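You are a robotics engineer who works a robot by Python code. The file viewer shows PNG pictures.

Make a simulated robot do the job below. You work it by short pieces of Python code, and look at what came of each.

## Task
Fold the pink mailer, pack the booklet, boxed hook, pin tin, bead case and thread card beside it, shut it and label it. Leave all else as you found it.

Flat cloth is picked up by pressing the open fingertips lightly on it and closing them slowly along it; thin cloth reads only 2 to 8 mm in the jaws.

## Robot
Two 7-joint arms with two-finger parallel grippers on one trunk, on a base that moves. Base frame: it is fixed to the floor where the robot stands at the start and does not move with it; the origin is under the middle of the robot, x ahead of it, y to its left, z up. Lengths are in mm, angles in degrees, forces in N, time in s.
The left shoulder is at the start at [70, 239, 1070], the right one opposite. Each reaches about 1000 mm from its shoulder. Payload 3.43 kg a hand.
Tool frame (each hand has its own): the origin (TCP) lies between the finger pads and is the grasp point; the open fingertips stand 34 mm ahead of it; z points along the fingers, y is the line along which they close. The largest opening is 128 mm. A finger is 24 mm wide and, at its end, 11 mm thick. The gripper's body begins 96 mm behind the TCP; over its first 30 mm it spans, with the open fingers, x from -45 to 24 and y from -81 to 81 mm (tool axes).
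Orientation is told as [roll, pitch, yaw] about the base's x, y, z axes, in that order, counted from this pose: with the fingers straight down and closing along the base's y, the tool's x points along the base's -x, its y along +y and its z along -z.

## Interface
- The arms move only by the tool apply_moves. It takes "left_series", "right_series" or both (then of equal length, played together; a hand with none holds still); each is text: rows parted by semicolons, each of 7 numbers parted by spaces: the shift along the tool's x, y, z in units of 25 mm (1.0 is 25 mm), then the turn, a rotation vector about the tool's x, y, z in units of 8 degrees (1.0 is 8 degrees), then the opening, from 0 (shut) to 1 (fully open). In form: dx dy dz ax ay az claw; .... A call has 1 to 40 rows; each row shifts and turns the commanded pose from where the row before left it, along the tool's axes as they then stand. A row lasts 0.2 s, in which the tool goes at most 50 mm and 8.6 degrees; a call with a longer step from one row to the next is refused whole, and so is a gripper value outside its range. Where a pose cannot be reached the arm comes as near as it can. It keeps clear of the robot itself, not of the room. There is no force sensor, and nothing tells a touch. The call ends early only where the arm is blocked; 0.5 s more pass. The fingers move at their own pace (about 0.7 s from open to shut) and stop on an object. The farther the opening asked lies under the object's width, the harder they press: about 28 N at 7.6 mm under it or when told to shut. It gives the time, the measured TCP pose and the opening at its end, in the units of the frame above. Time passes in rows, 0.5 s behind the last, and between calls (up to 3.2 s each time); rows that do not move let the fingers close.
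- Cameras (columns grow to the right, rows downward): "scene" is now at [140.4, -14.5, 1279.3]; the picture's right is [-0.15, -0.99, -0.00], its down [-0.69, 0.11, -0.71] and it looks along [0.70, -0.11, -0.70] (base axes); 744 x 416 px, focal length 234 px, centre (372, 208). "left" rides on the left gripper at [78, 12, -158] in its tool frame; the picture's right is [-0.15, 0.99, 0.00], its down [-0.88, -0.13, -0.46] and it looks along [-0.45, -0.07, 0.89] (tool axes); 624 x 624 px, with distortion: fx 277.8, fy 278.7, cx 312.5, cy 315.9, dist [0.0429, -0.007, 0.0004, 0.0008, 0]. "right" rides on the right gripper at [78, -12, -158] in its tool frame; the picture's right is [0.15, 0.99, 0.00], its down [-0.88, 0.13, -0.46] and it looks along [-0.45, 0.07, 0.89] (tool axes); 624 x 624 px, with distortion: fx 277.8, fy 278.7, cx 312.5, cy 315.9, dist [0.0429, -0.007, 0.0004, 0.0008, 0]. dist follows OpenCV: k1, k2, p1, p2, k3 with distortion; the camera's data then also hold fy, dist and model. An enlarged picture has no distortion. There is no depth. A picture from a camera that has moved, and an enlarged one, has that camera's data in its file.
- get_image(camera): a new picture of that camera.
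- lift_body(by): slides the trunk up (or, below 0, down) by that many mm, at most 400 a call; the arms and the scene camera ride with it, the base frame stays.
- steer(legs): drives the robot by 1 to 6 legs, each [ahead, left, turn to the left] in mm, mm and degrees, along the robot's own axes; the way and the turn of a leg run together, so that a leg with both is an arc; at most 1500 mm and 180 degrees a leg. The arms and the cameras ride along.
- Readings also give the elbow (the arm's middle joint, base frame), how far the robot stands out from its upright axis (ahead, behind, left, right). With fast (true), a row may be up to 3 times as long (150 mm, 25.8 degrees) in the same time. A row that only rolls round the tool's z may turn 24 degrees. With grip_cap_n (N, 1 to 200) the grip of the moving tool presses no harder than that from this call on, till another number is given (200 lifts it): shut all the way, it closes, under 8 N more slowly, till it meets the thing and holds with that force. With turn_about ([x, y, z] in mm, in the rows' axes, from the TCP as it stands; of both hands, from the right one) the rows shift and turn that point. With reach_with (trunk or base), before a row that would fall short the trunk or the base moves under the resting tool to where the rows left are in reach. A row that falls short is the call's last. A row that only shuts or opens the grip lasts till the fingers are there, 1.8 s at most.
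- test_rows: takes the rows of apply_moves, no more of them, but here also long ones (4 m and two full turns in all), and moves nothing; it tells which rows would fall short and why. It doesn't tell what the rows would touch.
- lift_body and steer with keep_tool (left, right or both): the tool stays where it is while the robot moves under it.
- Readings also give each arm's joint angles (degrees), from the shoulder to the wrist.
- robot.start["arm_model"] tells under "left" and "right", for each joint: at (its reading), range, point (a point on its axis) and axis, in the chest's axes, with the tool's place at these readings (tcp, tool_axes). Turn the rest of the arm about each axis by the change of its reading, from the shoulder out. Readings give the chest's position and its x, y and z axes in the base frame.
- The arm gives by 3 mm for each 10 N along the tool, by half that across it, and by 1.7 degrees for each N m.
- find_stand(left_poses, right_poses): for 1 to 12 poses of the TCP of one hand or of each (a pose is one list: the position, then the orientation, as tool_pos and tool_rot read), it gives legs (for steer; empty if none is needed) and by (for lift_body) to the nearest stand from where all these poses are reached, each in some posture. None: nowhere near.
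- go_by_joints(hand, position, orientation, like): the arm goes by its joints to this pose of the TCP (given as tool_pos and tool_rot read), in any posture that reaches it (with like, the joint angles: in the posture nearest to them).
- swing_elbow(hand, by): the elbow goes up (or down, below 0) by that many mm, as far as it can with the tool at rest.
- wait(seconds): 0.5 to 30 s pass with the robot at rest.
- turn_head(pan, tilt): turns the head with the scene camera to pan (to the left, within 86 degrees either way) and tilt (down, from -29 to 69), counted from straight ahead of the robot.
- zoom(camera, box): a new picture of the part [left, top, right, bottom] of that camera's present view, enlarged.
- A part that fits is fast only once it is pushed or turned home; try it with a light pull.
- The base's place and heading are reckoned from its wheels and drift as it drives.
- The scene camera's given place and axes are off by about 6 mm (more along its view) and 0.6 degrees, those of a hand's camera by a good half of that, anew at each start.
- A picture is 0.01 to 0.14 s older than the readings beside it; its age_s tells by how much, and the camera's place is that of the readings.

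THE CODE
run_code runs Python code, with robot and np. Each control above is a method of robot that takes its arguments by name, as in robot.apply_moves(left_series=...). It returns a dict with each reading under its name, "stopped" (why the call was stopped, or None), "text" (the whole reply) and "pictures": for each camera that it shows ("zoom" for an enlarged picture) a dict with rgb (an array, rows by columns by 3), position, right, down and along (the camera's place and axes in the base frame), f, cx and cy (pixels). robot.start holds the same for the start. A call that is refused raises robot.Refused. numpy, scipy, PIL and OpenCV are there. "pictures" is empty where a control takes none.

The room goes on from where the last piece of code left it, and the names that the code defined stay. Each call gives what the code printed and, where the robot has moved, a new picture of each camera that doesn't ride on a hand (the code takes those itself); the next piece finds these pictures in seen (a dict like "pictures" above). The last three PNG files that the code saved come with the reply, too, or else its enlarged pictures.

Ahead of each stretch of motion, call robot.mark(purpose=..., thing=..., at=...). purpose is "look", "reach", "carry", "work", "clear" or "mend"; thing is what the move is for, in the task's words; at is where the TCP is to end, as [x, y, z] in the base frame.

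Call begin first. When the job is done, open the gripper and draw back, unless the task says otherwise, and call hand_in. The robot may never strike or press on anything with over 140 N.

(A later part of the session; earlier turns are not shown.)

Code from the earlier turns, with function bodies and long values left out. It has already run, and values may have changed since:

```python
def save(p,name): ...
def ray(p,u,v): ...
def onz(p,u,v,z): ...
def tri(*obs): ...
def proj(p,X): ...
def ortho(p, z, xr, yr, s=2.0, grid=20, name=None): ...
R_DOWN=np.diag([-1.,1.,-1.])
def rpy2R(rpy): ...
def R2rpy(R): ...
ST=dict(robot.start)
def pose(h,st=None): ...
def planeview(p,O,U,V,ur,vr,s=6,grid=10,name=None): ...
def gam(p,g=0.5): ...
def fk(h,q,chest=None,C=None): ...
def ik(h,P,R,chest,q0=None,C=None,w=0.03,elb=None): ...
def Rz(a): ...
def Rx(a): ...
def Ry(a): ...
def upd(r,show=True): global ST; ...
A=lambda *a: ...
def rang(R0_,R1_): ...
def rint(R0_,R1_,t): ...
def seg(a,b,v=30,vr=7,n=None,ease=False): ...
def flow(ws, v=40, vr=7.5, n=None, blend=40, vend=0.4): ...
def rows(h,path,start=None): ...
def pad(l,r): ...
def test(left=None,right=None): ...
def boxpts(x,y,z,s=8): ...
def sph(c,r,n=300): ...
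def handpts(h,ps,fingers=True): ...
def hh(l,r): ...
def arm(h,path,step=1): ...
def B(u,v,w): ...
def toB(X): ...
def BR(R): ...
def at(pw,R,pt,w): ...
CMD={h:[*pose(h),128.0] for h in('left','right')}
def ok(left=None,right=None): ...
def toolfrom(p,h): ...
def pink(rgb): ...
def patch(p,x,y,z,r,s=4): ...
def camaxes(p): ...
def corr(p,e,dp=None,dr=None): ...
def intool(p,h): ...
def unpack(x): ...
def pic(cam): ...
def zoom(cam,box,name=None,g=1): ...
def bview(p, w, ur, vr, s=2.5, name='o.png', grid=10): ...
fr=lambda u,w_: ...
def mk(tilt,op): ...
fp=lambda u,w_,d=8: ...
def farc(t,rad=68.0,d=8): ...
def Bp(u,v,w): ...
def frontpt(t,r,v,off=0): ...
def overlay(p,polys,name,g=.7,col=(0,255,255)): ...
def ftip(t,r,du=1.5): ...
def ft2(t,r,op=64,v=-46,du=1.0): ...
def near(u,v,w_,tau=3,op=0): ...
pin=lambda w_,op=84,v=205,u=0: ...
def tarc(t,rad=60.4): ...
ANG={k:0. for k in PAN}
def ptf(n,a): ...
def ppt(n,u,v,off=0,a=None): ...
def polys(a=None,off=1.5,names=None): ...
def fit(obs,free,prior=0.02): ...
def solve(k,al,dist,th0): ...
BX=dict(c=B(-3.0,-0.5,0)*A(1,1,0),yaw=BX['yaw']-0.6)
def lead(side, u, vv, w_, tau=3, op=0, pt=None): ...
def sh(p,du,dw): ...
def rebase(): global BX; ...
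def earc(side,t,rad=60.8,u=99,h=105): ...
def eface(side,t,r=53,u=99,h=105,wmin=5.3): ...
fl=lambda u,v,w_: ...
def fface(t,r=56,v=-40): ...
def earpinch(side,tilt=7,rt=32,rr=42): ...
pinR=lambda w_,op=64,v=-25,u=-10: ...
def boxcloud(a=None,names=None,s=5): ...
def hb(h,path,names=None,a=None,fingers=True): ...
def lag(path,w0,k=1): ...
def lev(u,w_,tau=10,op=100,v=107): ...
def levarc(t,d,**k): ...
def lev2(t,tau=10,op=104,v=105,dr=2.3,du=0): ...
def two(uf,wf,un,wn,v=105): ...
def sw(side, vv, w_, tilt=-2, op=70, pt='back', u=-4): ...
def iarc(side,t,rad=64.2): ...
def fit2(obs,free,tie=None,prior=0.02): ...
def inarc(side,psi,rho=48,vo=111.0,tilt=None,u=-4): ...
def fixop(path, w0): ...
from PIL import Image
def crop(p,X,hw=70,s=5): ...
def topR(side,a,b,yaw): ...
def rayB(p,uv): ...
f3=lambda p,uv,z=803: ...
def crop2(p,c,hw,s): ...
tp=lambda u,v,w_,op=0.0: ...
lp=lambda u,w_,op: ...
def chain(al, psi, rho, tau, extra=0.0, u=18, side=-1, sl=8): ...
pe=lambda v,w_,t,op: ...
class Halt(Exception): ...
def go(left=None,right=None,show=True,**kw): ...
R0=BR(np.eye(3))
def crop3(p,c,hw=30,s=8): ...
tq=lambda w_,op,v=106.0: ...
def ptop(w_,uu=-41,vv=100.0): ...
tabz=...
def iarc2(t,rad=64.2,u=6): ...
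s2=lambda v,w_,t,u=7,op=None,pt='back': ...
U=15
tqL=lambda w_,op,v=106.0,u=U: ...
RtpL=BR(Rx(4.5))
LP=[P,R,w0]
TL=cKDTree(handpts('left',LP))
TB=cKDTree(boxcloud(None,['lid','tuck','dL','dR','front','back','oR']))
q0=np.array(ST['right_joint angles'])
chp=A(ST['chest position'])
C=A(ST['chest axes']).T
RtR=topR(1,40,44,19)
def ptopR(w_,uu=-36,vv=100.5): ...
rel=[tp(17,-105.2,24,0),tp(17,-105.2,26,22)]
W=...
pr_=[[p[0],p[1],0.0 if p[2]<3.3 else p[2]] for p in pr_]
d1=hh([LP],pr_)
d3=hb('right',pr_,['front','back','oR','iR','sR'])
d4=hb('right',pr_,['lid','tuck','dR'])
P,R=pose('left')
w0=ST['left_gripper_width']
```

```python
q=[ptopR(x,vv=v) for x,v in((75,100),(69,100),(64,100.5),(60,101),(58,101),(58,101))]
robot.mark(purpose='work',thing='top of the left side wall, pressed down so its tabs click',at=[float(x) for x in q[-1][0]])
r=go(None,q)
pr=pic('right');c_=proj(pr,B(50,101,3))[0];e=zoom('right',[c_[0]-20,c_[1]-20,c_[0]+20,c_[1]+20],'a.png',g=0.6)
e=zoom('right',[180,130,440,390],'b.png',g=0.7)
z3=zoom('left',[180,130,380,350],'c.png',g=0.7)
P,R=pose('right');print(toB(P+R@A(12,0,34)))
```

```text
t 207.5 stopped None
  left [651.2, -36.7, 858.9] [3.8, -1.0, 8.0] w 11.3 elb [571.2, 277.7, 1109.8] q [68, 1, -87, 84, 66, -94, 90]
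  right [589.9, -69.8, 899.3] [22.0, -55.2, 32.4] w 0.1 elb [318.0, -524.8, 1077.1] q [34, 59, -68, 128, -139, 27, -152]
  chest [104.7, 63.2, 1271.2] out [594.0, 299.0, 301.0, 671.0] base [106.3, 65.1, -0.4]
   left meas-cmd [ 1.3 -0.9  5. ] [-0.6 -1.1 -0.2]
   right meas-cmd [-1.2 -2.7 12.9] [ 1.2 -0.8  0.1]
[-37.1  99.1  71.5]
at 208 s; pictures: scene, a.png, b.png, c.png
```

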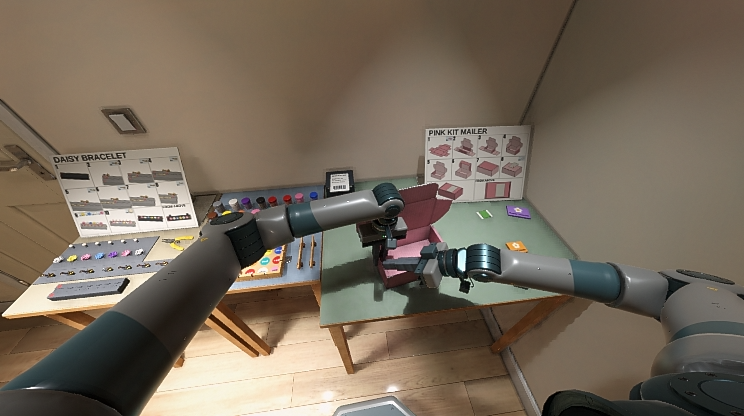

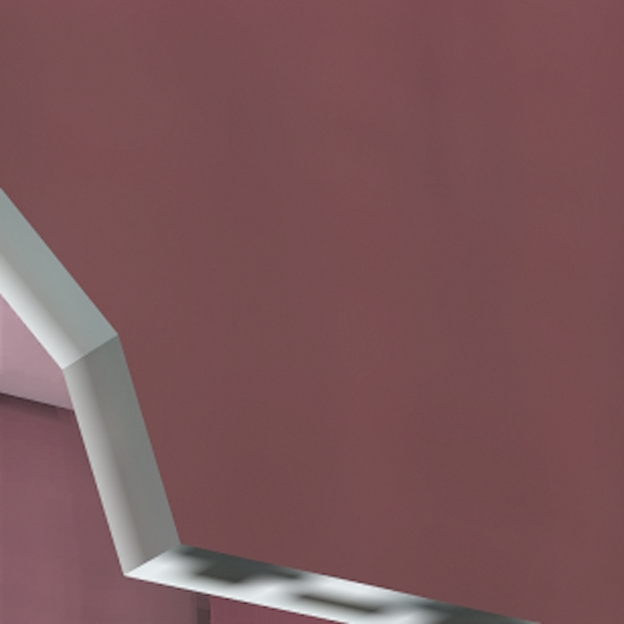

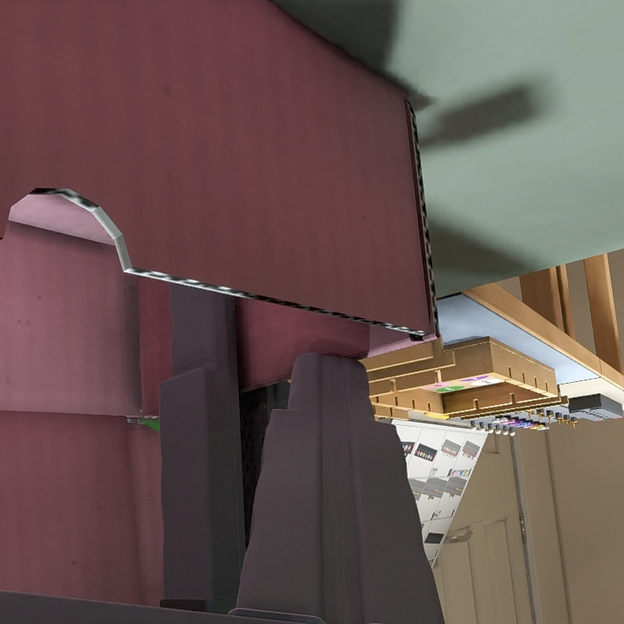

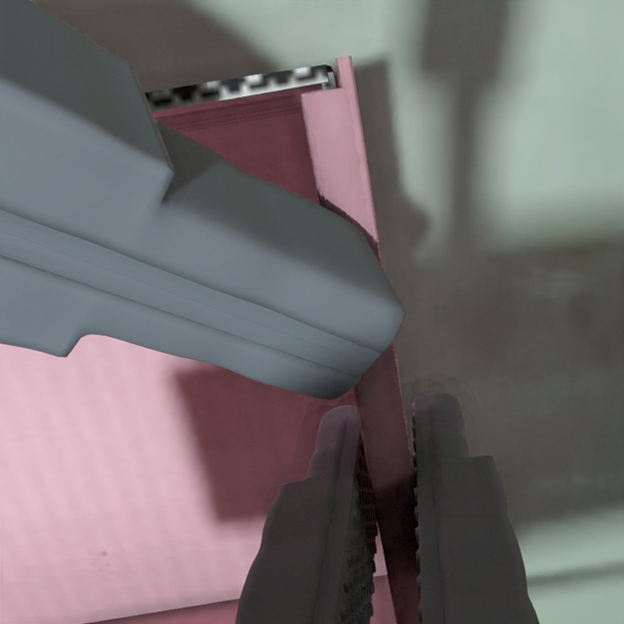

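```python
pr=pic('right');c_=proj(pr,B(-66,105,72))[0];e=zoom('right',[c_[0]-18,c_[1]-18,c_[0]+18,c_[1]+18],'a.png',g=0.6)
ps=pic('scene');c_=proj(ps,B(-66,105,60))[0];e=zoom('scene',[c_[0]-16,c_[1]-12,c_[0]+16,c_[1]+8],'b.png',g=0.6)
```

```text
at 208 s; pictures: a.png, b.png
```

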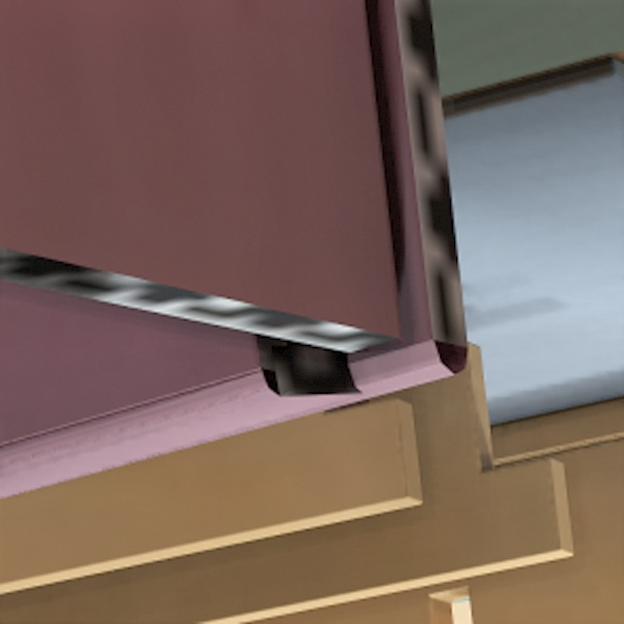

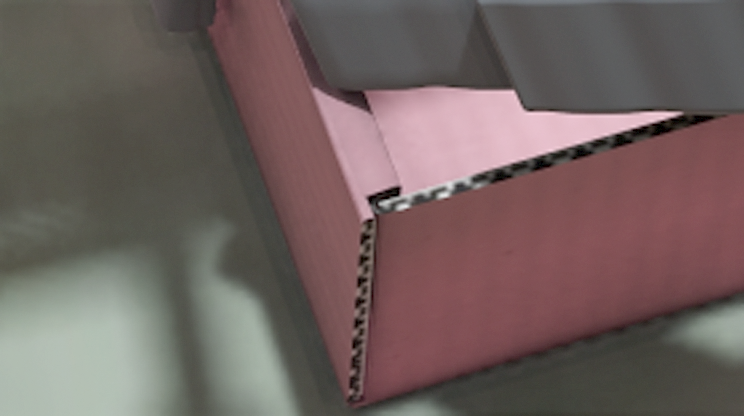

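```python
r=go([tqL(18,0,107.5),tqL(17,0,107.5),tqL(17,0,107.5)],[ptopR(56.5,vv=101.5),ptopR(55.5,vv=101.5),ptopR(55.5,vv=101.5)])
pr=pic('right');c_=proj(pr,B(-66,105,72))[0];e=zoom('right',[c_[0]-18,c_[1]-18,c_[0]+18,c_[1]+18],'a.png',g=0.6)
aL=at(B(U,105.5,25),R0,(0,0,34),24)
robot.mark(purpose='work',thing='check that the tabs of the left side wall hold',at=[float(x) for x in aL[0]])
ql=[tqL(21,0,107),[tqL(24,0,106.5)[0],rint(RtpL,R0,0.5),0.0],aL,aL,aL]
qr=[ptopR(x,uu=u_,vv=v_) for x,u_,v_ in((63,-36,101),(73,-36,100),(85,-36,98),(98,-36,94),(104,-36,92))]
d=hh(ql,qr);print(d)
if d.min()>8:
    r=go(ql,qr)
    pr=pic('right');c_=proj(pr,B(40,101,3))[0];e=zoom('right',[c_[0]-28,c_[1]-28,c_[0]+28,c_[1]+28],'b.png',g=0.6)
    z3=zoom('left',[180,130,380,350],'c.png',g=0.7)
```

```text
t 208.2 stopped None
  left [650.5, -36.3, 859.2] [3.8, -1.0, 8.0] w 11.3 elb [570.5, 279.0, 1107.3] q [67, 1, -87, 84, 66, -94, 90]
  right [591.5, -69.6, 898.7] [21.9, -55.4, 32.4] w 0.1 elb [316.7, -528.5, 1073.0] q [34, 59, -68, 128, -139, 27, -152]
  chest [104.3, 63.1, 1271.2] out [594.0, 299.0, 301.0, 672.0] base [106.3, 65.2, -0.4]
   left meas-cmd [ 0.6 -0.5  8.3] [-0.6 -1.1 -0.2]
   right meas-cmd [ 0.5 -3.  14.8] [ 1.3 -1.   0. ]
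[19. 19. 19. 19. 19.]
t 210.3 stopped None
  left [648.5, -36.2, 859.8] [0.2, -0.4, 8.6] w 24.1 elb [567.1, 293.2, 1103.8] q [66, 3, -85, 87, 66, -92, 91]
  right [593.7, -76.6, 932.0] [21.1, -53.7, 33.0] w 0.1 elb [323.5, -535.8, 1098.5] q [38, 62, -67, 132, -134, 32, -152]
  chest [107.4, 62.1, 1270.2] out [592.0, 299.0, 307.0, 680.0] base [106.3, 65.2, -0.4]
   left meas-cmd [-1.3 -1.1  0.8] [ 0.3 -0.4 -0. ]
   right meas-cmd [ 1.3 -0.5 -0.4] [-0.   0.2 -0. ]
at 210 s; pictures: scene, a.png, b.png, c.png
```

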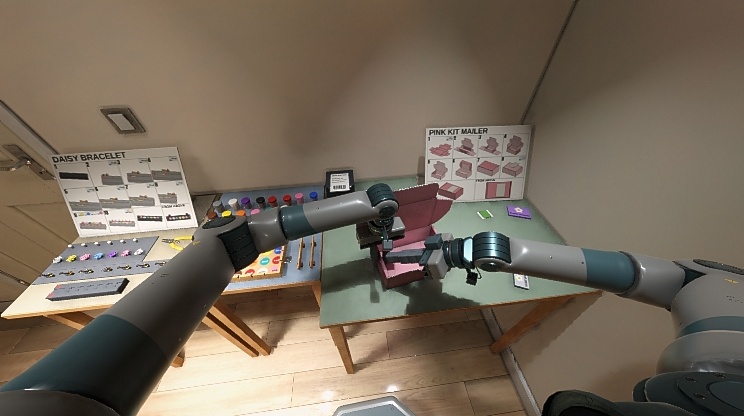

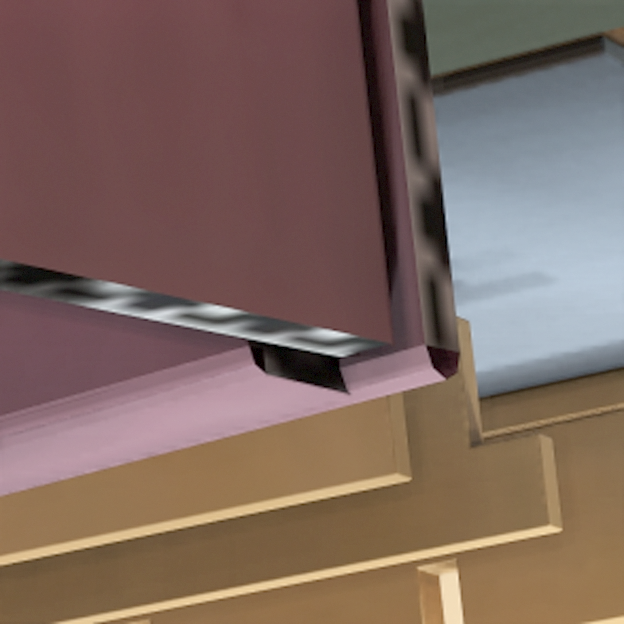

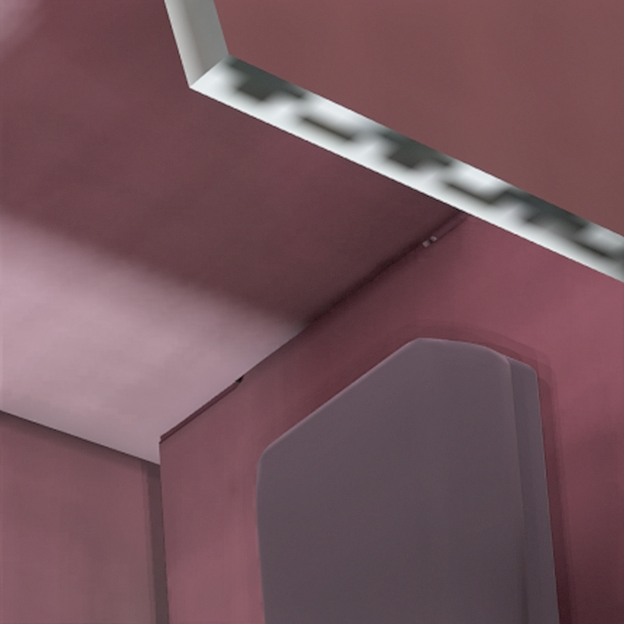

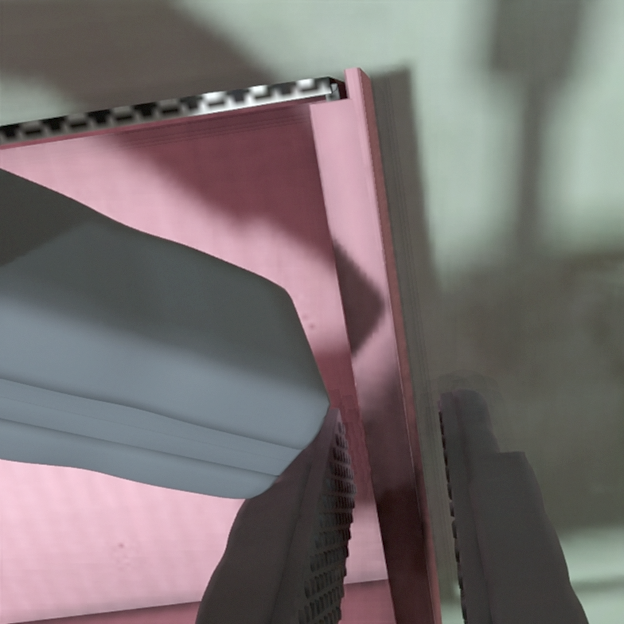

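```python
zb=zoom('scene',[420,120,540,210],'a.png')
zg=zoom('scene',[470,195,540,230],'b.png')
zh=zoom('scene',[320,165,400,205],'c.png')
```

```text
at 210 s; pictures: a.png, b.png, c.png
```

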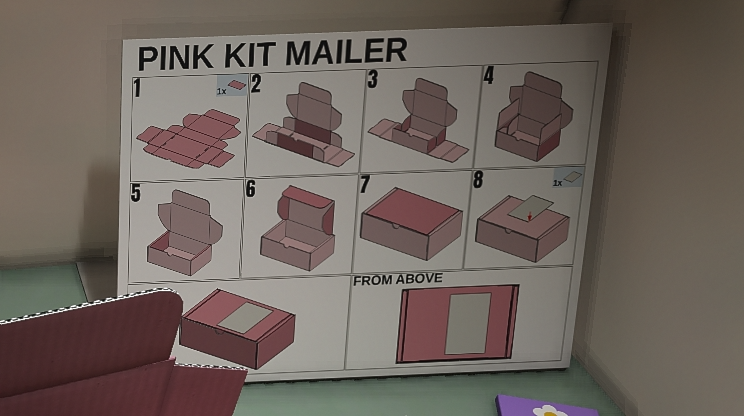

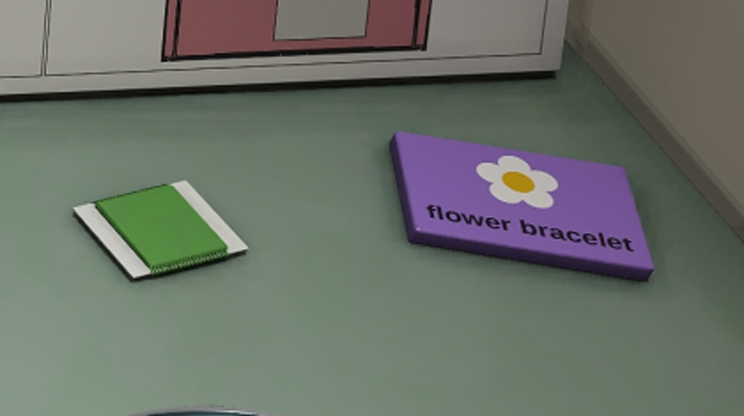

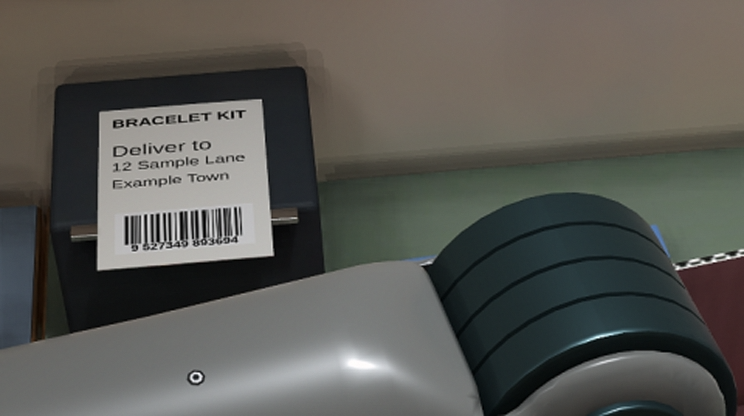

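```python
def hgt(p,top,bot,z0=800):
    b=onz(p,*bot,z0);o,d=ray(p,*top);t=((b-o)[:2]@d[:2])/(d[:2]@d[:2]);return (o+d*t)[2]-z0
def quad(p,pts,z):
    Q=np.array([onz(p,*x,z) for x in pts]);s=np.linalg.norm(np.roll(Q,-1,0)-Q,axis=1)
    e=(Q[1]-Q[0])+(Q[2]-Q[3]);f=(Q[3]-Q[0])+(Q[2]-Q[1])
    print(Q[:,:2].round(1).tolist(),'c',Q.mean(0).round(1),'sides',s.round(1),'dirs',np.degrees(np.arctan2(e[1],e[0])).round(1),np.degrees(np.arctan2(f[1],f[0])).round(1));return Q
print('booklet h',hgt(zg,(654,269),(648,281)),hgt(zg,(412,229),(408,242)))
Qb=quad(zg,[(397,131),(626,167),(654,269),(412,229)],811)
print('thread h',hgt(zg,(150,266),(150,275)))
Qc=quad(zg,[(73,207),(186,180),(248,250),(133,278)],803);Qt=quad(zg,[(95,201),(168,184),(227,247),(150,266)],806)
print('board foot',onz(zg,0,98,800),onz(zg,558,78,800),'wall/table',onz(zg,744,238,800),onz(zg,562,50,800))
print('board top right ray',[ (o+d*t).round() for o,d in[ray(zb,612,24)] for t in(950,1000,1050)])
zo=zoom('scene',[470,150,600,300],'a.png')
```

```text
booklet h 6.034811654104374 6.3504540981635955
[[836.6, -604.0], [803.9, -677.5], [754.6, -654.6], [787.9, -580.0]] c [ 795.8 -629.   811. ] sides [80.5 54.4 81.6 54.3] dirs -114.0 154.4
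thread h 4.086761985329986
[[826.6, -468.9], [832.7, -517.9], [794.8, -521.9], [788.9, -473.2]] c [ 810.8 -495.5  803. ] sides [49.4 38.1 49.  37.9] dirs -83.0 -173.7
[[825.6, -476.2], [829.3, -507.6], [795.1, -512.6], [791.0, -480.0]] c [ 810.2 -494.1  806. ] sides [31.7 34.5 32.9 34.8] dirs -83.1 -172.8
board foot [ 890.4 -471.3  800. ] [ 863.3 -694.5  800. ] wall/table [ 771.5 -708.9  800. ] [ 878.1 -706.2  800. ]
board top right ray [array([ 877., -575., 1136.]), array([ 910., -608., 1117.]), array([ 943., -640., 1099.])]
at 210 s; pictures: a.png
```

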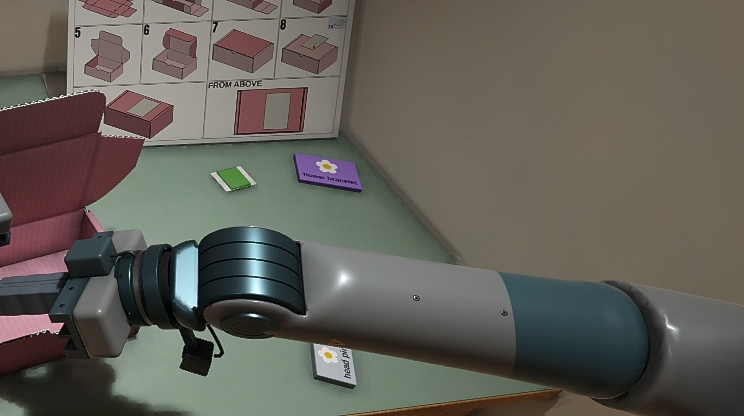

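```python
Qb=quad(zg,[(397,131),(626,167),(654,269),(412,229)],806.5)
ANG.update(oL=90,sL=90,iL=90)
def Rg(yaw,pitch=0,roll=0):
    # yaw about z; pitch>0 leans the body toward tool +x (camera side); roll>0 leans it toward tool +y
    return Rz(yaw)@R_DOWN@Ry(-pitch)@Rx(roll)
print(Rg(0,10)@A(0,0,-1),Rg(0,0,10)@A(0,0,-1),Rg(-114,10)@A(1,0,0))
ch2=A(ST['chest position'])+A(75,0,0);C=A(ST['chest axes']).T
q0=np.array([61,49,-76,101,-110,86,-138.])
for nm,P_,R_ in(('booklet',A(805,-624,801),Rg(-114,10)),('hook',A(1015,-85,802),Rg(-90,-15,-15)),('hook2',A(1015,-85,802),Rg(-90,-15,-8)),('hook3',A(1015,-85,802),Rg(-90,-20,0)),('tin',A(528,-460,801),Rg(30,15)),('tin2',A(528,-460,801),Rg(-60,15)),('case',A(639,-520,801),Rg(0,10)),('card',A(811,-495,800),Rg(7,0)),('box',B(20,45,4),Rg(8,10)),('box2',B(40,-45,4),Rg(8,18)),('boxh',B(-34,0,4),Rg(-82,-15,0))):
    p=at(P_,R_,(0,0,34),0);qq,e,el=ik('right',p[0],p[1],ch2,q0,C);print(nm,qq.round(),round(e,1),el.round())
```

```text
[[840.6, -608.3], [807.7, -682.4], [758.0, -659.3], [791.5, -584.3]] c [ 799.5 -633.6  806.5] sides [81.1 54.8 82.2 54.6] dirs -114.0 154.4
[-0.2  0.   1. ] [0.  0.2 1. ] [ 0.4  0.9 -0.2]
booklet [  62.   52.  -67.   45. -112.   80.  -74.] 0.0 [ 506. -495. 1145.]
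hook [  63.   16.  -62.   46. -114.   66.  -65.] 0.0 [ 630. -267. 1097.]
hook2 [  69.    9.  -65.   26. -105.   69.  -77.] 0.1 [ 652. -213. 1130.]
hook3 [ 72.   4. -64.  10. -97.  73. -90.] 23.5 [ 661. -177. 1153.]
tin [   5.   98.  -53.  121. -115.   30. -172.] 0.3 [ 262. -604. 1307.]
tin2 [  46.   87.  -86.  130. -135.   68.  -63.] 0.0 [ 286. -603. 1235.]
case [  52.   85.  -81.  104. -106.   53. -156.] 0.0 [ 306. -600. 1229.]
card [  78.   57. -103.   70.  -90.   65. -172.] 13.1 [ 497. -521. 1208.]
box [  52.   40.  -78.  123. -131.   91. -109.] 0.0 [ 527. -427. 1061.]
box2 [  49.   52.  -76.  124. -137.   80. -117.] 0.0 [ 468. -497. 1088.]
boxh [  41.   53.  -63.  122. -112.   80.  -37.] 0.0 [ 443. -500. 1067.]
at 210 s; pictures: none, as the robot has not moved
```

```python
cR=CMD['right'];cL=CMD['left']
RR=Rg(-62,4);RLw=Rg(-40,5,0)
pr_=flow([cR,at(B(-38,-30,128),rint(cR[1],RR,0.45),(0,0,34),30),[A(570,-400,965),RR,70]],v=45,vr=7.8,blend=60)
pl=flow([cL,at(B(14,106,92),R0,(0,0,34),24),at(B(-20,190,135),rint(R0,RLw,0.35),(0,0,34),35),[A(560,150,985),RLw,44]],v=40,vr=7.8,blend=25,n=len(pr_)-2)
pl=[cL]*2+pl
pr_=fixop(pr_,0);pl=fixop(pl,24)
d=hh(pl,pr_);print(len(pl),len(pr_),d);a1=hb('left',pl,['lid','tuck','dL']);a2=hb('right',pr_);print(a1,a2,hb('left',pl,['oL','iL','sL','front']))
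ok(pl,pr_);arm('right',pr_,4)
```

```text
17 17 [ 19.  22.  32.  39.  50.  54.  58.  86. 115. 150. 181. 215. 254. 290. 315. 341. 355.]
[  8.   8.  10.  10.  12.  19.  32.  48.  67.  85. 100. 111. 124. 138. 153. 166. 172.] [ 36.  43.  47.  47.  47.  45.  44.  42.  42.  43.  52.  59.  66.  79.  98. 116. 126.] [  8.   8.   8.   8.   9.  24.  35.  51.  69.  86.  99. 114. 129. 143. 160. 173. 180.]
test: every row is in reach
   0 [593. -82. 934.] [37, 62, -66, 132, -136, 34, -148] 0.0 [ 322. -539. 1096.]
   4 [ 597. -143.  947.] [36, 64, -58, 138, -140, 54, -119] 0.0 [ 312. -549. 1108.]
   8 [ 595. -219.  957.] [41, 66, -54, 138, -130, 73, -97] 0.0 [ 315. -558. 1135.]
   12 [ 581. -319.  962.] [44, 72, -52, 131, -115, 85, -84] 0.0 [ 296. -576. 1172.]
   16 [ 570. -400.  965.] [47, 74, -50, 120, -105, 94, -77] 0.0 [ 287. -582. 1189.]
at 210 s; pictures: scene
```

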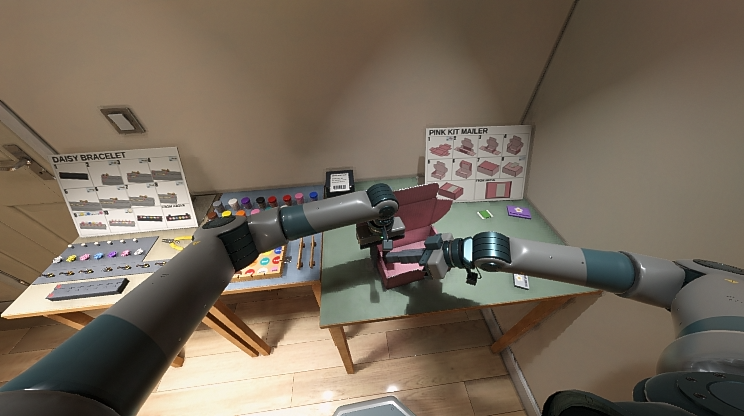

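```python
robot.mark(purpose='clear',thing='folded pink mailer',at=[float(x) for x in pr_[-1][0]])
r=go(pl,pr_,grip_cap_n=20)
z1=zoom('scene',[340,170,480,300],'a.png',g=0.8)
pr=pic('right');save(pr,'b.png') if False else Image.fromarray(pr['rgb']).save('b.png')
pl_=pic('left');Image.fromarray(pl_['rgb']).save('c.png')
```

```text
t 214.2 stopped None
  left [559.7, 147.2, 985.6] [0.5, -5.4, -40.1] w 41.1 elb [543.8, 499.2, 1175.2] q [74, 31, -81, 130, 75, -96, 56]
  right [568.1, -399.4, 967.0] [0.2, -4.1, -62.1] w 67.7 elb [282.8, -583.9, 1190.0] q [44, 75, -47, 121, -105, 94, -77]
  chest [107.3, 62.3, 1272.0] out [531.0, 299.0, 505.0, 729.0] base [106.3, 65.2, -0.4]
   left meas-cmd [-0.3 -2.8  0.6] [ 0.1 -0.6 -0.1]
   right meas-cmd [-1.9  0.6  2. ] [ 0.  -0.2 -0.1]
at 214 s; pictures: scene, a.png, b.png, c.png
```

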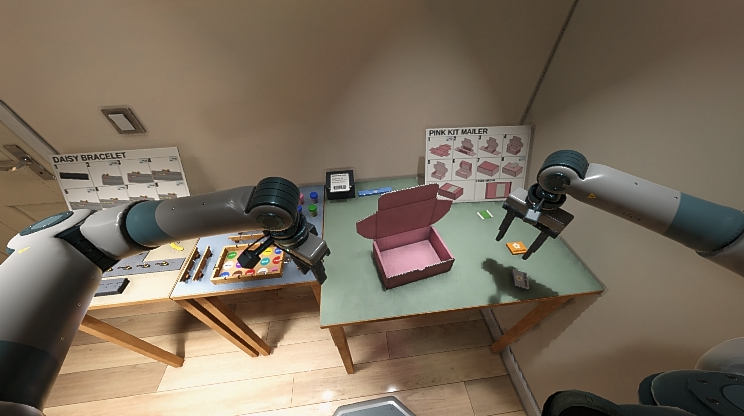

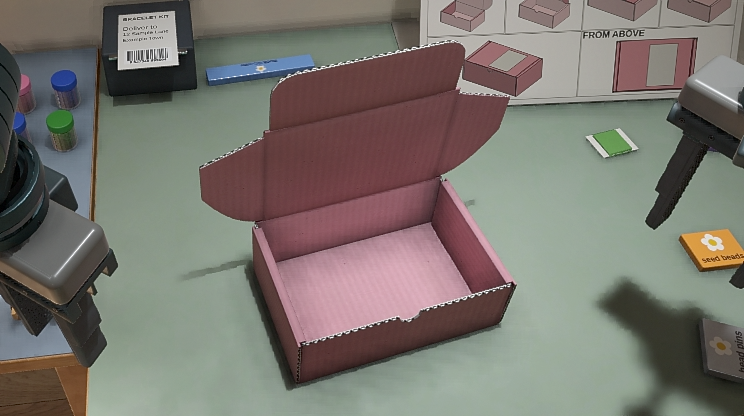

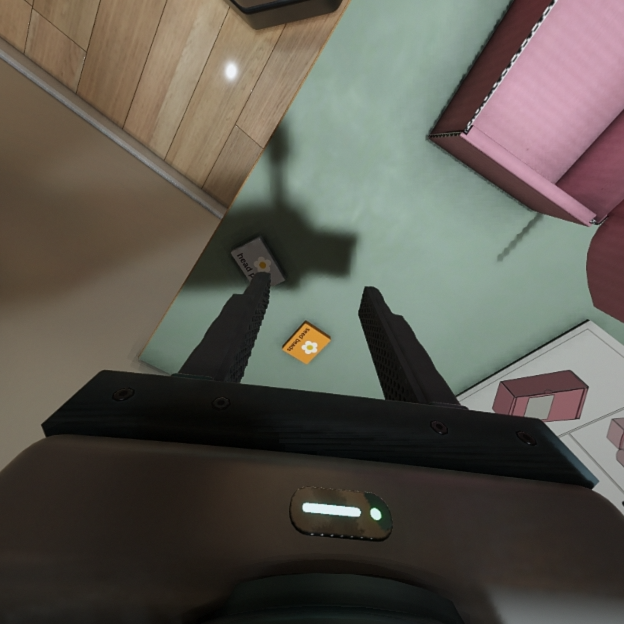

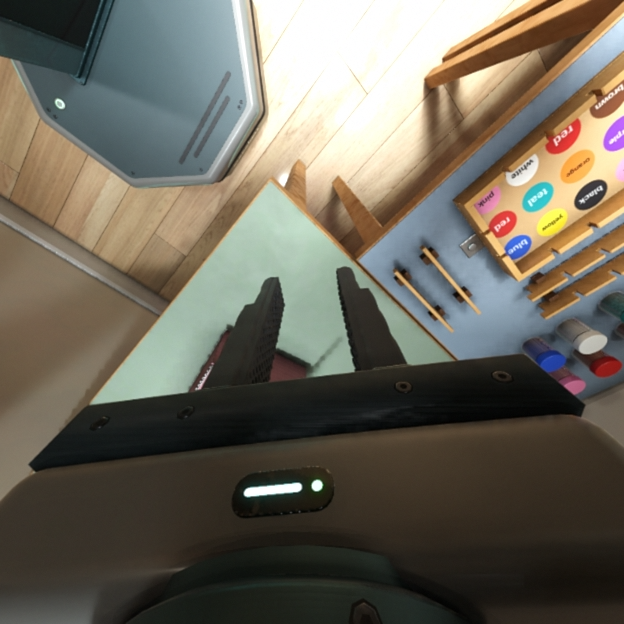

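```python
zh=zoom('scene',[322,165,402,205],'a.png')
zk=zoom('scene',[495,235,545,295],'b.png',g=0.6)
zl=zoom('left',[180,20,400,240],'c.png')
obs=[(z1,'oL',-70,108,0,(297,386)),(z1,'oL',-70,179,0,(300,346)),(z1,'oR',-70,-108,0,(502,322)),(z1,'oR',-70,-179,0,(515,283)),(z1,'oL',70,179,0,(252,226)),(z1,'oR',70,-179,0,(446,178)),(z1,'base',67.2,-100.5,1.5,(433,223)),(z1,'base',67.2,100.5,1.5,(276,261)),(z1,'back',138.5,105,0,(256,222)),(z1,'back',138.5,-105,0,(443,175)),
(z1,'dL',243,158.5,0,(200,167)),(z1,'dL',198,158.5,0,(201,199)),(z1,'lid',272,96.5,0,(264,132)),(z1,'lid',272,-96.5,0,(461,88)),(z1,'tuck',314,92,0,(271,93)),(z1,'tuck',314,-92,0,(465,49)),(z1,'dR',243,-158.5,0,(510,96)),(z1,'dR',198,-158.5,0,(501,127)),
(pr,'oR',-70,-108,0,(427,137)),(pr,'oR',-70,-179,0,(466,133)),(pr,'oR',70,-179,0,(590,224)),(pr,'dR',198,-158.5,0,(594,304))]
fit(obs,['du','dv','dyaw','back','lid','tuck','dL','dR']);rebase()
print([toB(ppt(*x)).round(1) for x in(('back',138.5,0),('lid',271.5,0),('tuck',336,0))])
```

```text
{'du': np.float64(1.1), 'dv': np.float64(-2.3), 'dyaw': np.float64(-0.5), 'back': np.float64(85.1), 'lid': np.float64(6.6), 'tuck': np.float64(-6.1), 'dL': np.float64(-0.2), 'dR': np.float64(1.0)} res [ 2.9  1.2  2.7  2.4  2.9  1.6  2.6 15.5  0.3  1.   0.5  1.8  2.   0.7  0.8  3.6  1.8  1.3  2.8  3.2  3.1  3.6]
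{'c': array([ 651.3, -143.8,    0. ]), 'yaw': np.float64(7.602997368078947)}
[array([74.6, -0. , 71. ]), array([ 70.8,   0. , 204. ]), array([ 75.8,  -0. , 268.3])]
at 214 s; pictures: a.png, b.png, c.png
```

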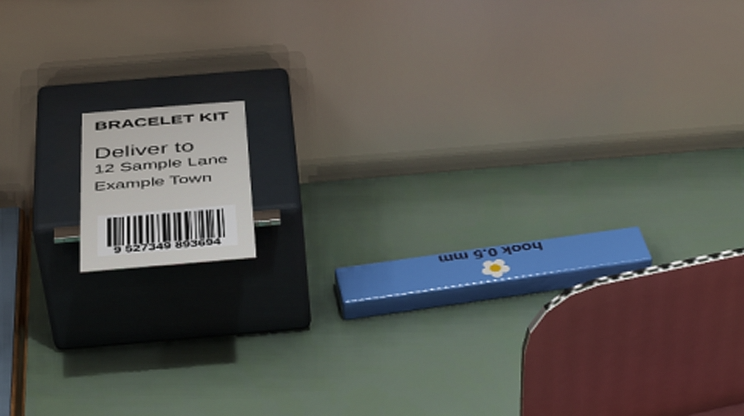

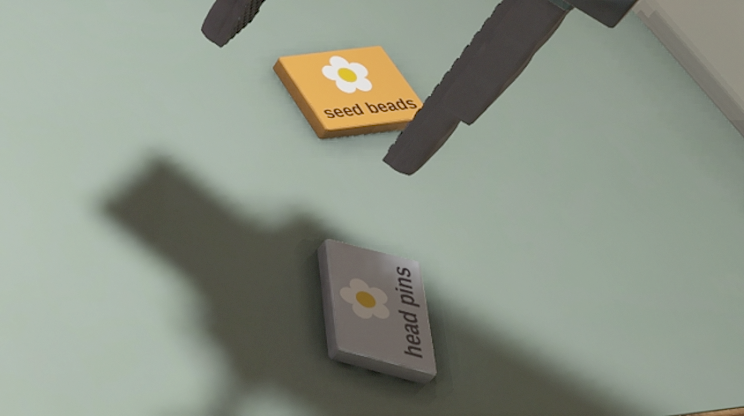

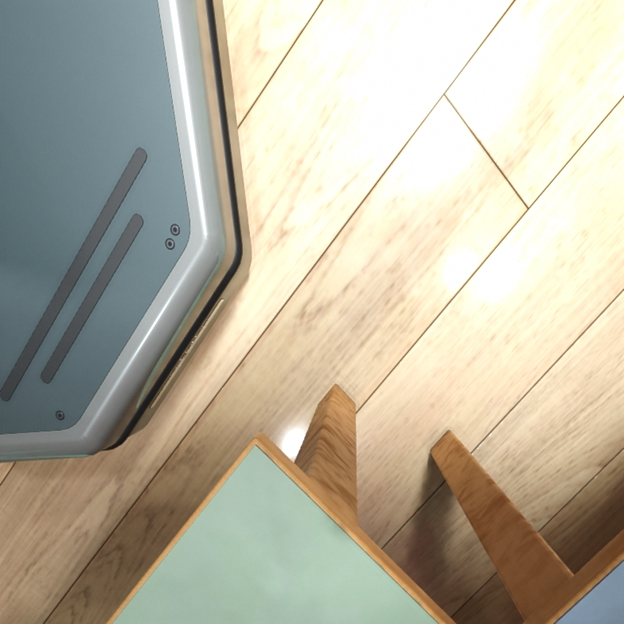

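```python
print('hook h',hgt(zh,(343,303),(344,319)))
Qh=quad(zh,[(335,268),(639,227),(652,260),(343,303)],811)
print('disp foot',onz(zh,58,349,800),onz(zh,311,327,800),'h',hgt(zh,(301,207),(311,327)),hgt(zh,(36,225),(58,349)))
for z in(880,890,900):
    print(z);quad(zh,[(81,113),(244,100),(256,257),(80,271)],z)
print('case h',hgt(zk,(323,128),(320,138)),'tin h',hgt(zk,(338,350),(329,359)),hgt(zk,(436,374),(425,382)))
print([onz(zk,*x,808).round(1) for x in((277,57),(381,45),(323,128))])
Qn=quad(zk,[(327,239),(417,262),(436,374),(338,350)],809)
print('leg foot',onz(zl,338,384,0),'base corner',[onz(zl,250,262,z).round() for z in(100,150,200)],[onz(zl,125,443,z).round() for z in(100,150,200)],'table corner',onz(zl,260,433,800))
print('wall foot',onz(zh,400,175,800),onz(zh,700,150,800))
```

```text
hook h 9.988890485110801
[[1029.3, -13.0], [1034.1, -160.9], [1009.2, -161.6], [1003.9, -13.7]] c [1019.1  -87.3  811. ] sides [148.   24.9 148.   25.4] dirs -88.0 -178.4
disp foot [1007.2  119.2  800. ] [1002.1    2.1  800. ] h 71.7095877319349 73.80460813276534
880
[[1077.6, 95.4], [1074.5, 20.4], [961.6, 25.5], [965.4, 100.0]] c [1019.8   60.3  880. ] sides [ 75.  113.   74.6 112.3] dirs -92.6 177.5
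890
[[1063.7, 94.6], [1060.7, 20.9], [949.7, 25.9], [953.4, 99.1]] c [1006.9   60.1  890. ] sides [ 73.7 111.1  73.3 110.4] dirs -92.6 177.5
900
[[1049.9, 93.7], [1046.9, 21.3], [937.8, 26.2], [941.5, 98.2]] c [994.   59.9 900. ] sides [ 72.5 109.2  72.1 108.5] dirs -92.6 177.5
case h 7.0805710628579845 tin h 8.792680290987278 8.775310863498703
[array([ 664.1, -495.7,  808. ]), array([ 662.2, -552.1,  808. ]), array([ 620.9, -493.7,  808. ])]
[[564.1, -459.2], [546.4, -492.7], [495.9, -467.2], [513.1, -432.1]] c [ 529.9 -462.8  809. ] sides [37.8 56.5 39.1 57.7] dirs -116.9 152.6
leg foot [531.2 148.5   0. ] base corner [array([385., 180., 100.]), array([391., 181., 150.]), array([396., 183., 200.])] [array([379., -57., 100.]), array([385., -44., 150.]), array([391., -31., 200.])] table corner [496.8 162.3 800. ]
wall foot [1107.8  -54.8  800. ] [1101.6 -208.1  800. ]
at 214 s; pictures: none, as the robot has not moved
```

```python
old={h:pose(h) for h in('left','right')}
robot.mark(purpose='reach',thing='booklet',at=[805.,-624.,835.])
r=robot.steer(legs=[[90,0,0]]);upd(r,True);print(r['stopped'])
for h in('left','right'):
    P,R=pose(h);print(h,P-old[h][0]);CMD[h]=[P,R,CMD[h][2]]
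z1=zoom('scene',[330,180,500,320],'a.png',g=0.8)
zg=zoom('scene',[470,190,570,260],'b.png')
zh=zoom('scene',[315,170,405,220],'c.png')
```

```text
t 216.1 stopped None
  left [649.7, 147.9, 987.4] [0.5, -5.4, -40.1] w 41.1 elb [637.3, 497.7, 1175.0] q [74, 31, -81, 130, 75, -96, 56]
  right [655.8, -400.2, 968.2] [0.3, -4.1, -62.2] w 67.7 elb [370.3, -580.2, 1189.2] q [44, 75, -47, 121, -105, 94, -77]
  chest [198.0, 63.0, 1271.6] out [531.0, 299.0, 504.0, 729.0] base [195.3, 63.8, -0.3]
None
left [90.   0.7  1.8]
right [87.7 -0.8  1.2]
at 216 s; pictures: scene, a.png, b.png, c.png
```

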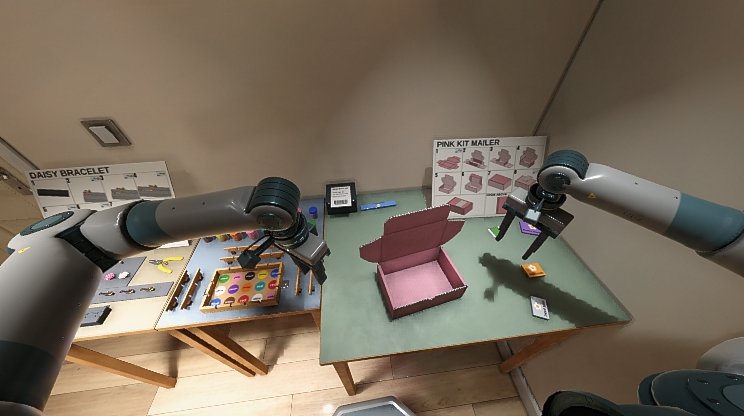

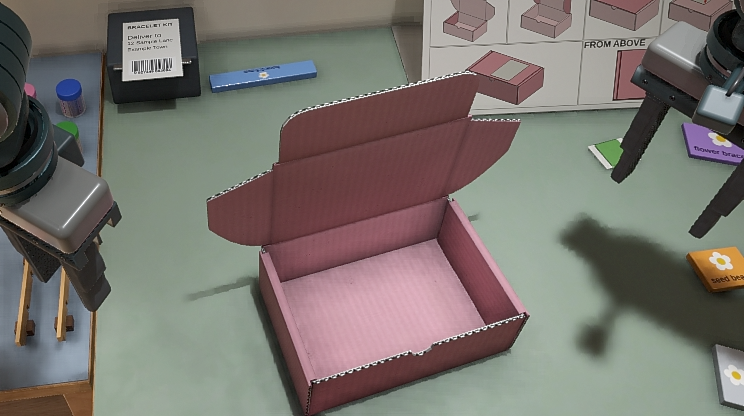

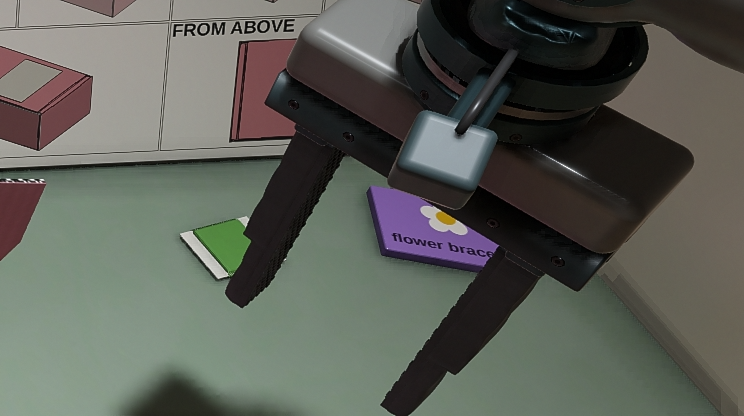

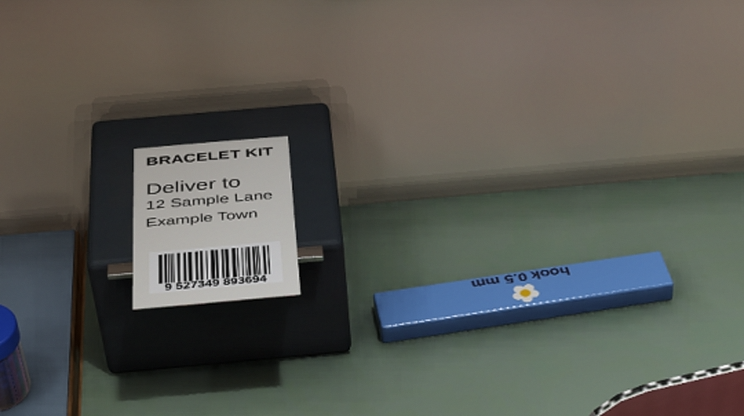

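```python
Qh=quad(zh,[(374,293),(660,251),(673,283),(382,326)],810)
print('booklet corners',onz(zg,370,186,806.5),onz(zg,385,249,806.5),'was',Qb[0],Qb[3])
obs=[(z1,'oL',-70,179,0,(311,383)),(z1,'oR',-70,-108,0,(510,350)),(z1,'oR',-70,-179,0,(529,315)),(z1,'oL',70,179,0,(260,252)),(z1,'oR',70,-179,0,(453,199)),(z1,'base',67.2,-100.5,1.5,(437,239)),(z1,'back',138.5,105,0,(262,246)),(z1,'back',138.5,-105,0,(448,196)),
(z1,'dL',243,158.5,0,(207,200)),(z1,'lid',272,96.5,0,(273,166)),(z1,'lid',272,-96.5,0,(472,117)),(z1,'dR',243,-158.5,0,(520,121))]
A0=dict(ANG);fit(obs,['du','dv','dyaw']);ANG.update(A0)
def envd(X):
    # distances of points to room things
    d={}
    d['rwall']=(X[:,1]+705).min();d['bwall']=(1103-X[:,0]).min();d['table']=(X[:,2]-800).min()
    e=A(863.3-890.4,-694.5+471.3,0);e/=np.linalg.norm(e);nrm=A(e[1],-e[0],0);nrm*=np.sign(-nrm[0])
    s=(X-A(890.4,-471.3,800))@e;m=(s>-215)&(X[:,2]<1090)
    dd=((X-A(890.4,-471.3,800))@nrm)*np.cos(np.radians(15))+(X[:,2]-800)*np.sin(np.radians(15))
    d['board']=dd[m].min() if m.any() else 999
    lo,hi=A(1000,0,800),A(1103,122,876);d['disp']=np.linalg.norm(np.maximum(0,np.maximum(lo-X,X-hi)),axis=1).min()
    lo,hi=A(966,22,870),A(1085,102,878);d['label']=np.linalg.norm(np.maximum(0,np.maximum(lo-X,X-hi)),axis=1).min()
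    return d
def env(h,path):
    D=[envd(handpts(h,p)) for p in path];return {k:int(min(x[k] for x in D)) for k in D[0]}
def lowgrip(pc,R,op,clear=0.8,z0=800):
    # TCP pose with the fingertips' middle over pc and the lowest tip corner clear above z0
    p=at(A(pc[0],pc[1],z0),R,(0,0,34),op)
    low=min((p[0]+R@A(x,y,34))[2] for x in(-11,11) for y in(-op/2-9,op/2+9))
    p[0][2]+=z0+clear-low;return p
dirv=lambda a:A(np.cos(np.radians(a)),np.sin(np.radians(a)),0)
Rb_=Rg(-114.5,10);gb=lowgrip(A(799.5,-633.6,0)+12*dirv(65.5),Rb_,70);hb_=[gb[0]+A(0,0,45)+15*dirv(65.5),Rb_,70.]
print(env('right',[gb]),env('right',[hb_]))
pr_=fixop(flow([CMD['right'],[A(770,-570,935),rint(CMD['right'][1],Rb_,0.85),70],hb_],v=42,vr=7.8,blend=60),CMD['right'][2]);print(len(pr_),env('right',pr_))
ok(None,pr_+[gb])
for yo,pi_,ro in((0,30,8),(10,30,8),(20,30,8),(20,25,8),(25,30,5)):
    Rh=Rg(-88+yo,pi_,-ro);gh=lowgrip(A(1020.4,-87.5,0)+20*dirv(92),Rh,50)
    qq,e,el=ik('left',gh[0],gh[1],A(ST['chest position']),np.array(ST['left_joint angles']),A(ST['chest axes']).T);print(yo,pi_,ro,(Rh@A(0,0,-1)).round(2),qq.round(),round(e,1),el.round(),env('left',[gh]))
```

```text
[[1031.5, -12.5], [1037.0, -160.4], [1012.8, -161.3], [1007.6, -13.4]] c [1022.2  -86.9  810. ] sides [148.   24.2 148.   23.9] dirs -87.9 -177.8
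booklet corners [ 841.1 -606.7  806.5] [ 791.5 -584.1  806.5] was [ 840.6 -608.3  806.5] [ 791.5 -584.3  806.5]
{'du': np.float64(-0.0), 'dv': np.float64(2.0), 'dyaw': np.float64(0.1)} res [2.8 1.  1.  1.3 1.4 1.3 1.1 0.7 1.  1.4 1.8 1.3]
{'rwall': 28, 'bwall': 203, 'table': 0, 'board': 9, 'disp': 518, 'label': 529} {'rwall': 42, 'bwall': 197, 'table': 45, 'board': 16, 'disp': 513, 'label': 523}
10 {'rwall': 42, 'bwall': 197, 'table': 45, 'board': 16, 'disp': 481, 'label': 479}
test: every row is in reach
0 30 8 [-0.2  0.5  0.9] [ 70. -13. -69.  10.  88. -55. -73.] 15.5 [ 653.  173. 1144.] {'rwall': 623, 'bwall': 22, 'table': 0, 'board': 999, 'disp': 12, 'label': 29}
10 30 8 [-0.2  0.5  0.9] [ 69. -13. -70.  13.  84. -52. -60.] 1.3 [ 652.  174. 1139.] {'rwall': 617, 'bwall': 28, 'table': 0, 'board': 999, 'disp': 9, 'label': 27}
20 30 8 [-0.3  0.4  0.9] [ 68.  -7. -78.  31.  76. -49. -32.] 0.2 [ 658.  220. 1121.] {'rwall': 612, 'bwall': 37, 'table': 0, 'board': 999, 'disp': 7, 'label': 26}
20 25 8 [-0.3  0.3  0.9] [ 70. -13. -78.  19.  77. -52. -38.] 0.4 [ 652.  173. 1140.] {'rwall': 608, 'bwall': 32, 'table': 0, 'board': 999, 'disp': 14, 'label': 33}
25 30 5 [-0.3  0.4  0.9] [ 68.  -8. -77.  28.  77. -50. -30.] 0.2 [ 657.  212. 1123.] {'rwall': 610, 'bwall': 34, 'table': 0, 'board': 999, 'disp': 4, 'label': 23}
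at 216 s; pictures: scene
```

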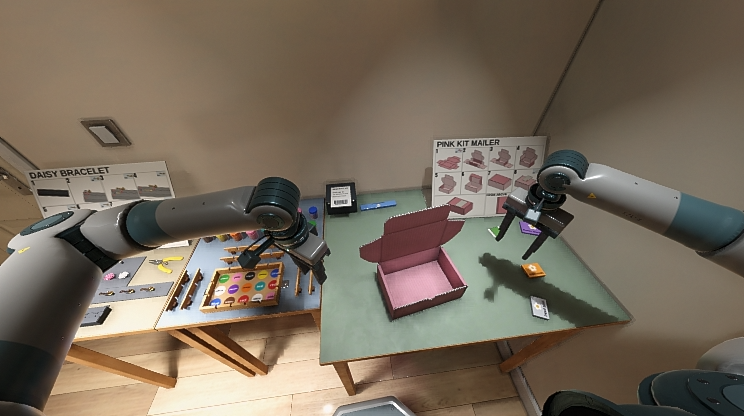

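```python
import inspect
p=pic('scene')
zoom('scene',[470,190,570,260],'a.png')
zoom('scene',[330,180,500,320],'b.png')
print(CMD)
```

```text
{'left': [array([649.7, 147.9, 987.4]), array([[-0.8,  0.6,  0.1],
       [ 0.6,  0.8, -0.1],
       [-0.1,  0. , -1. ]]), np.float64(40.998269701661684)], 'right': [array([ 655.8, -400.2,  968.2]), array([[-0.5,  0.9,  0. ],
       [ 0.9,  0.5, -0.1],
       [-0.1,  0. , -1. ]]), np.float64(68.11097992916174)]}
at 216 s; pictures: a.png, b.png
```

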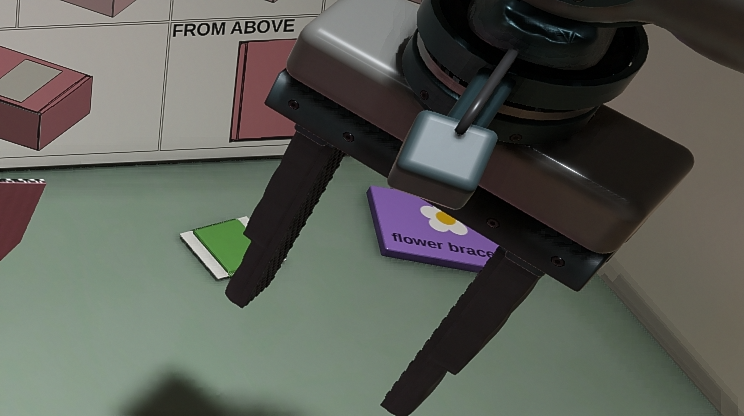

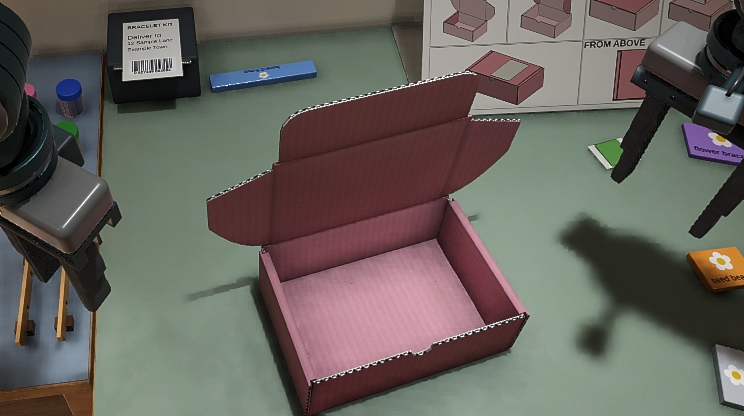

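```python
from PIL import Image
pr=pic('right'); Image.fromarray(pr['rgb']).save('r.png')
ps=pic('scene'); Image.fromarray(ps['rgb']).resize((1488,832)).save('s.png')
zoom('scene',[410,130,540,215],'a.png')
```

```text
at 216 s; pictures: r.png, s.png, a.png
```

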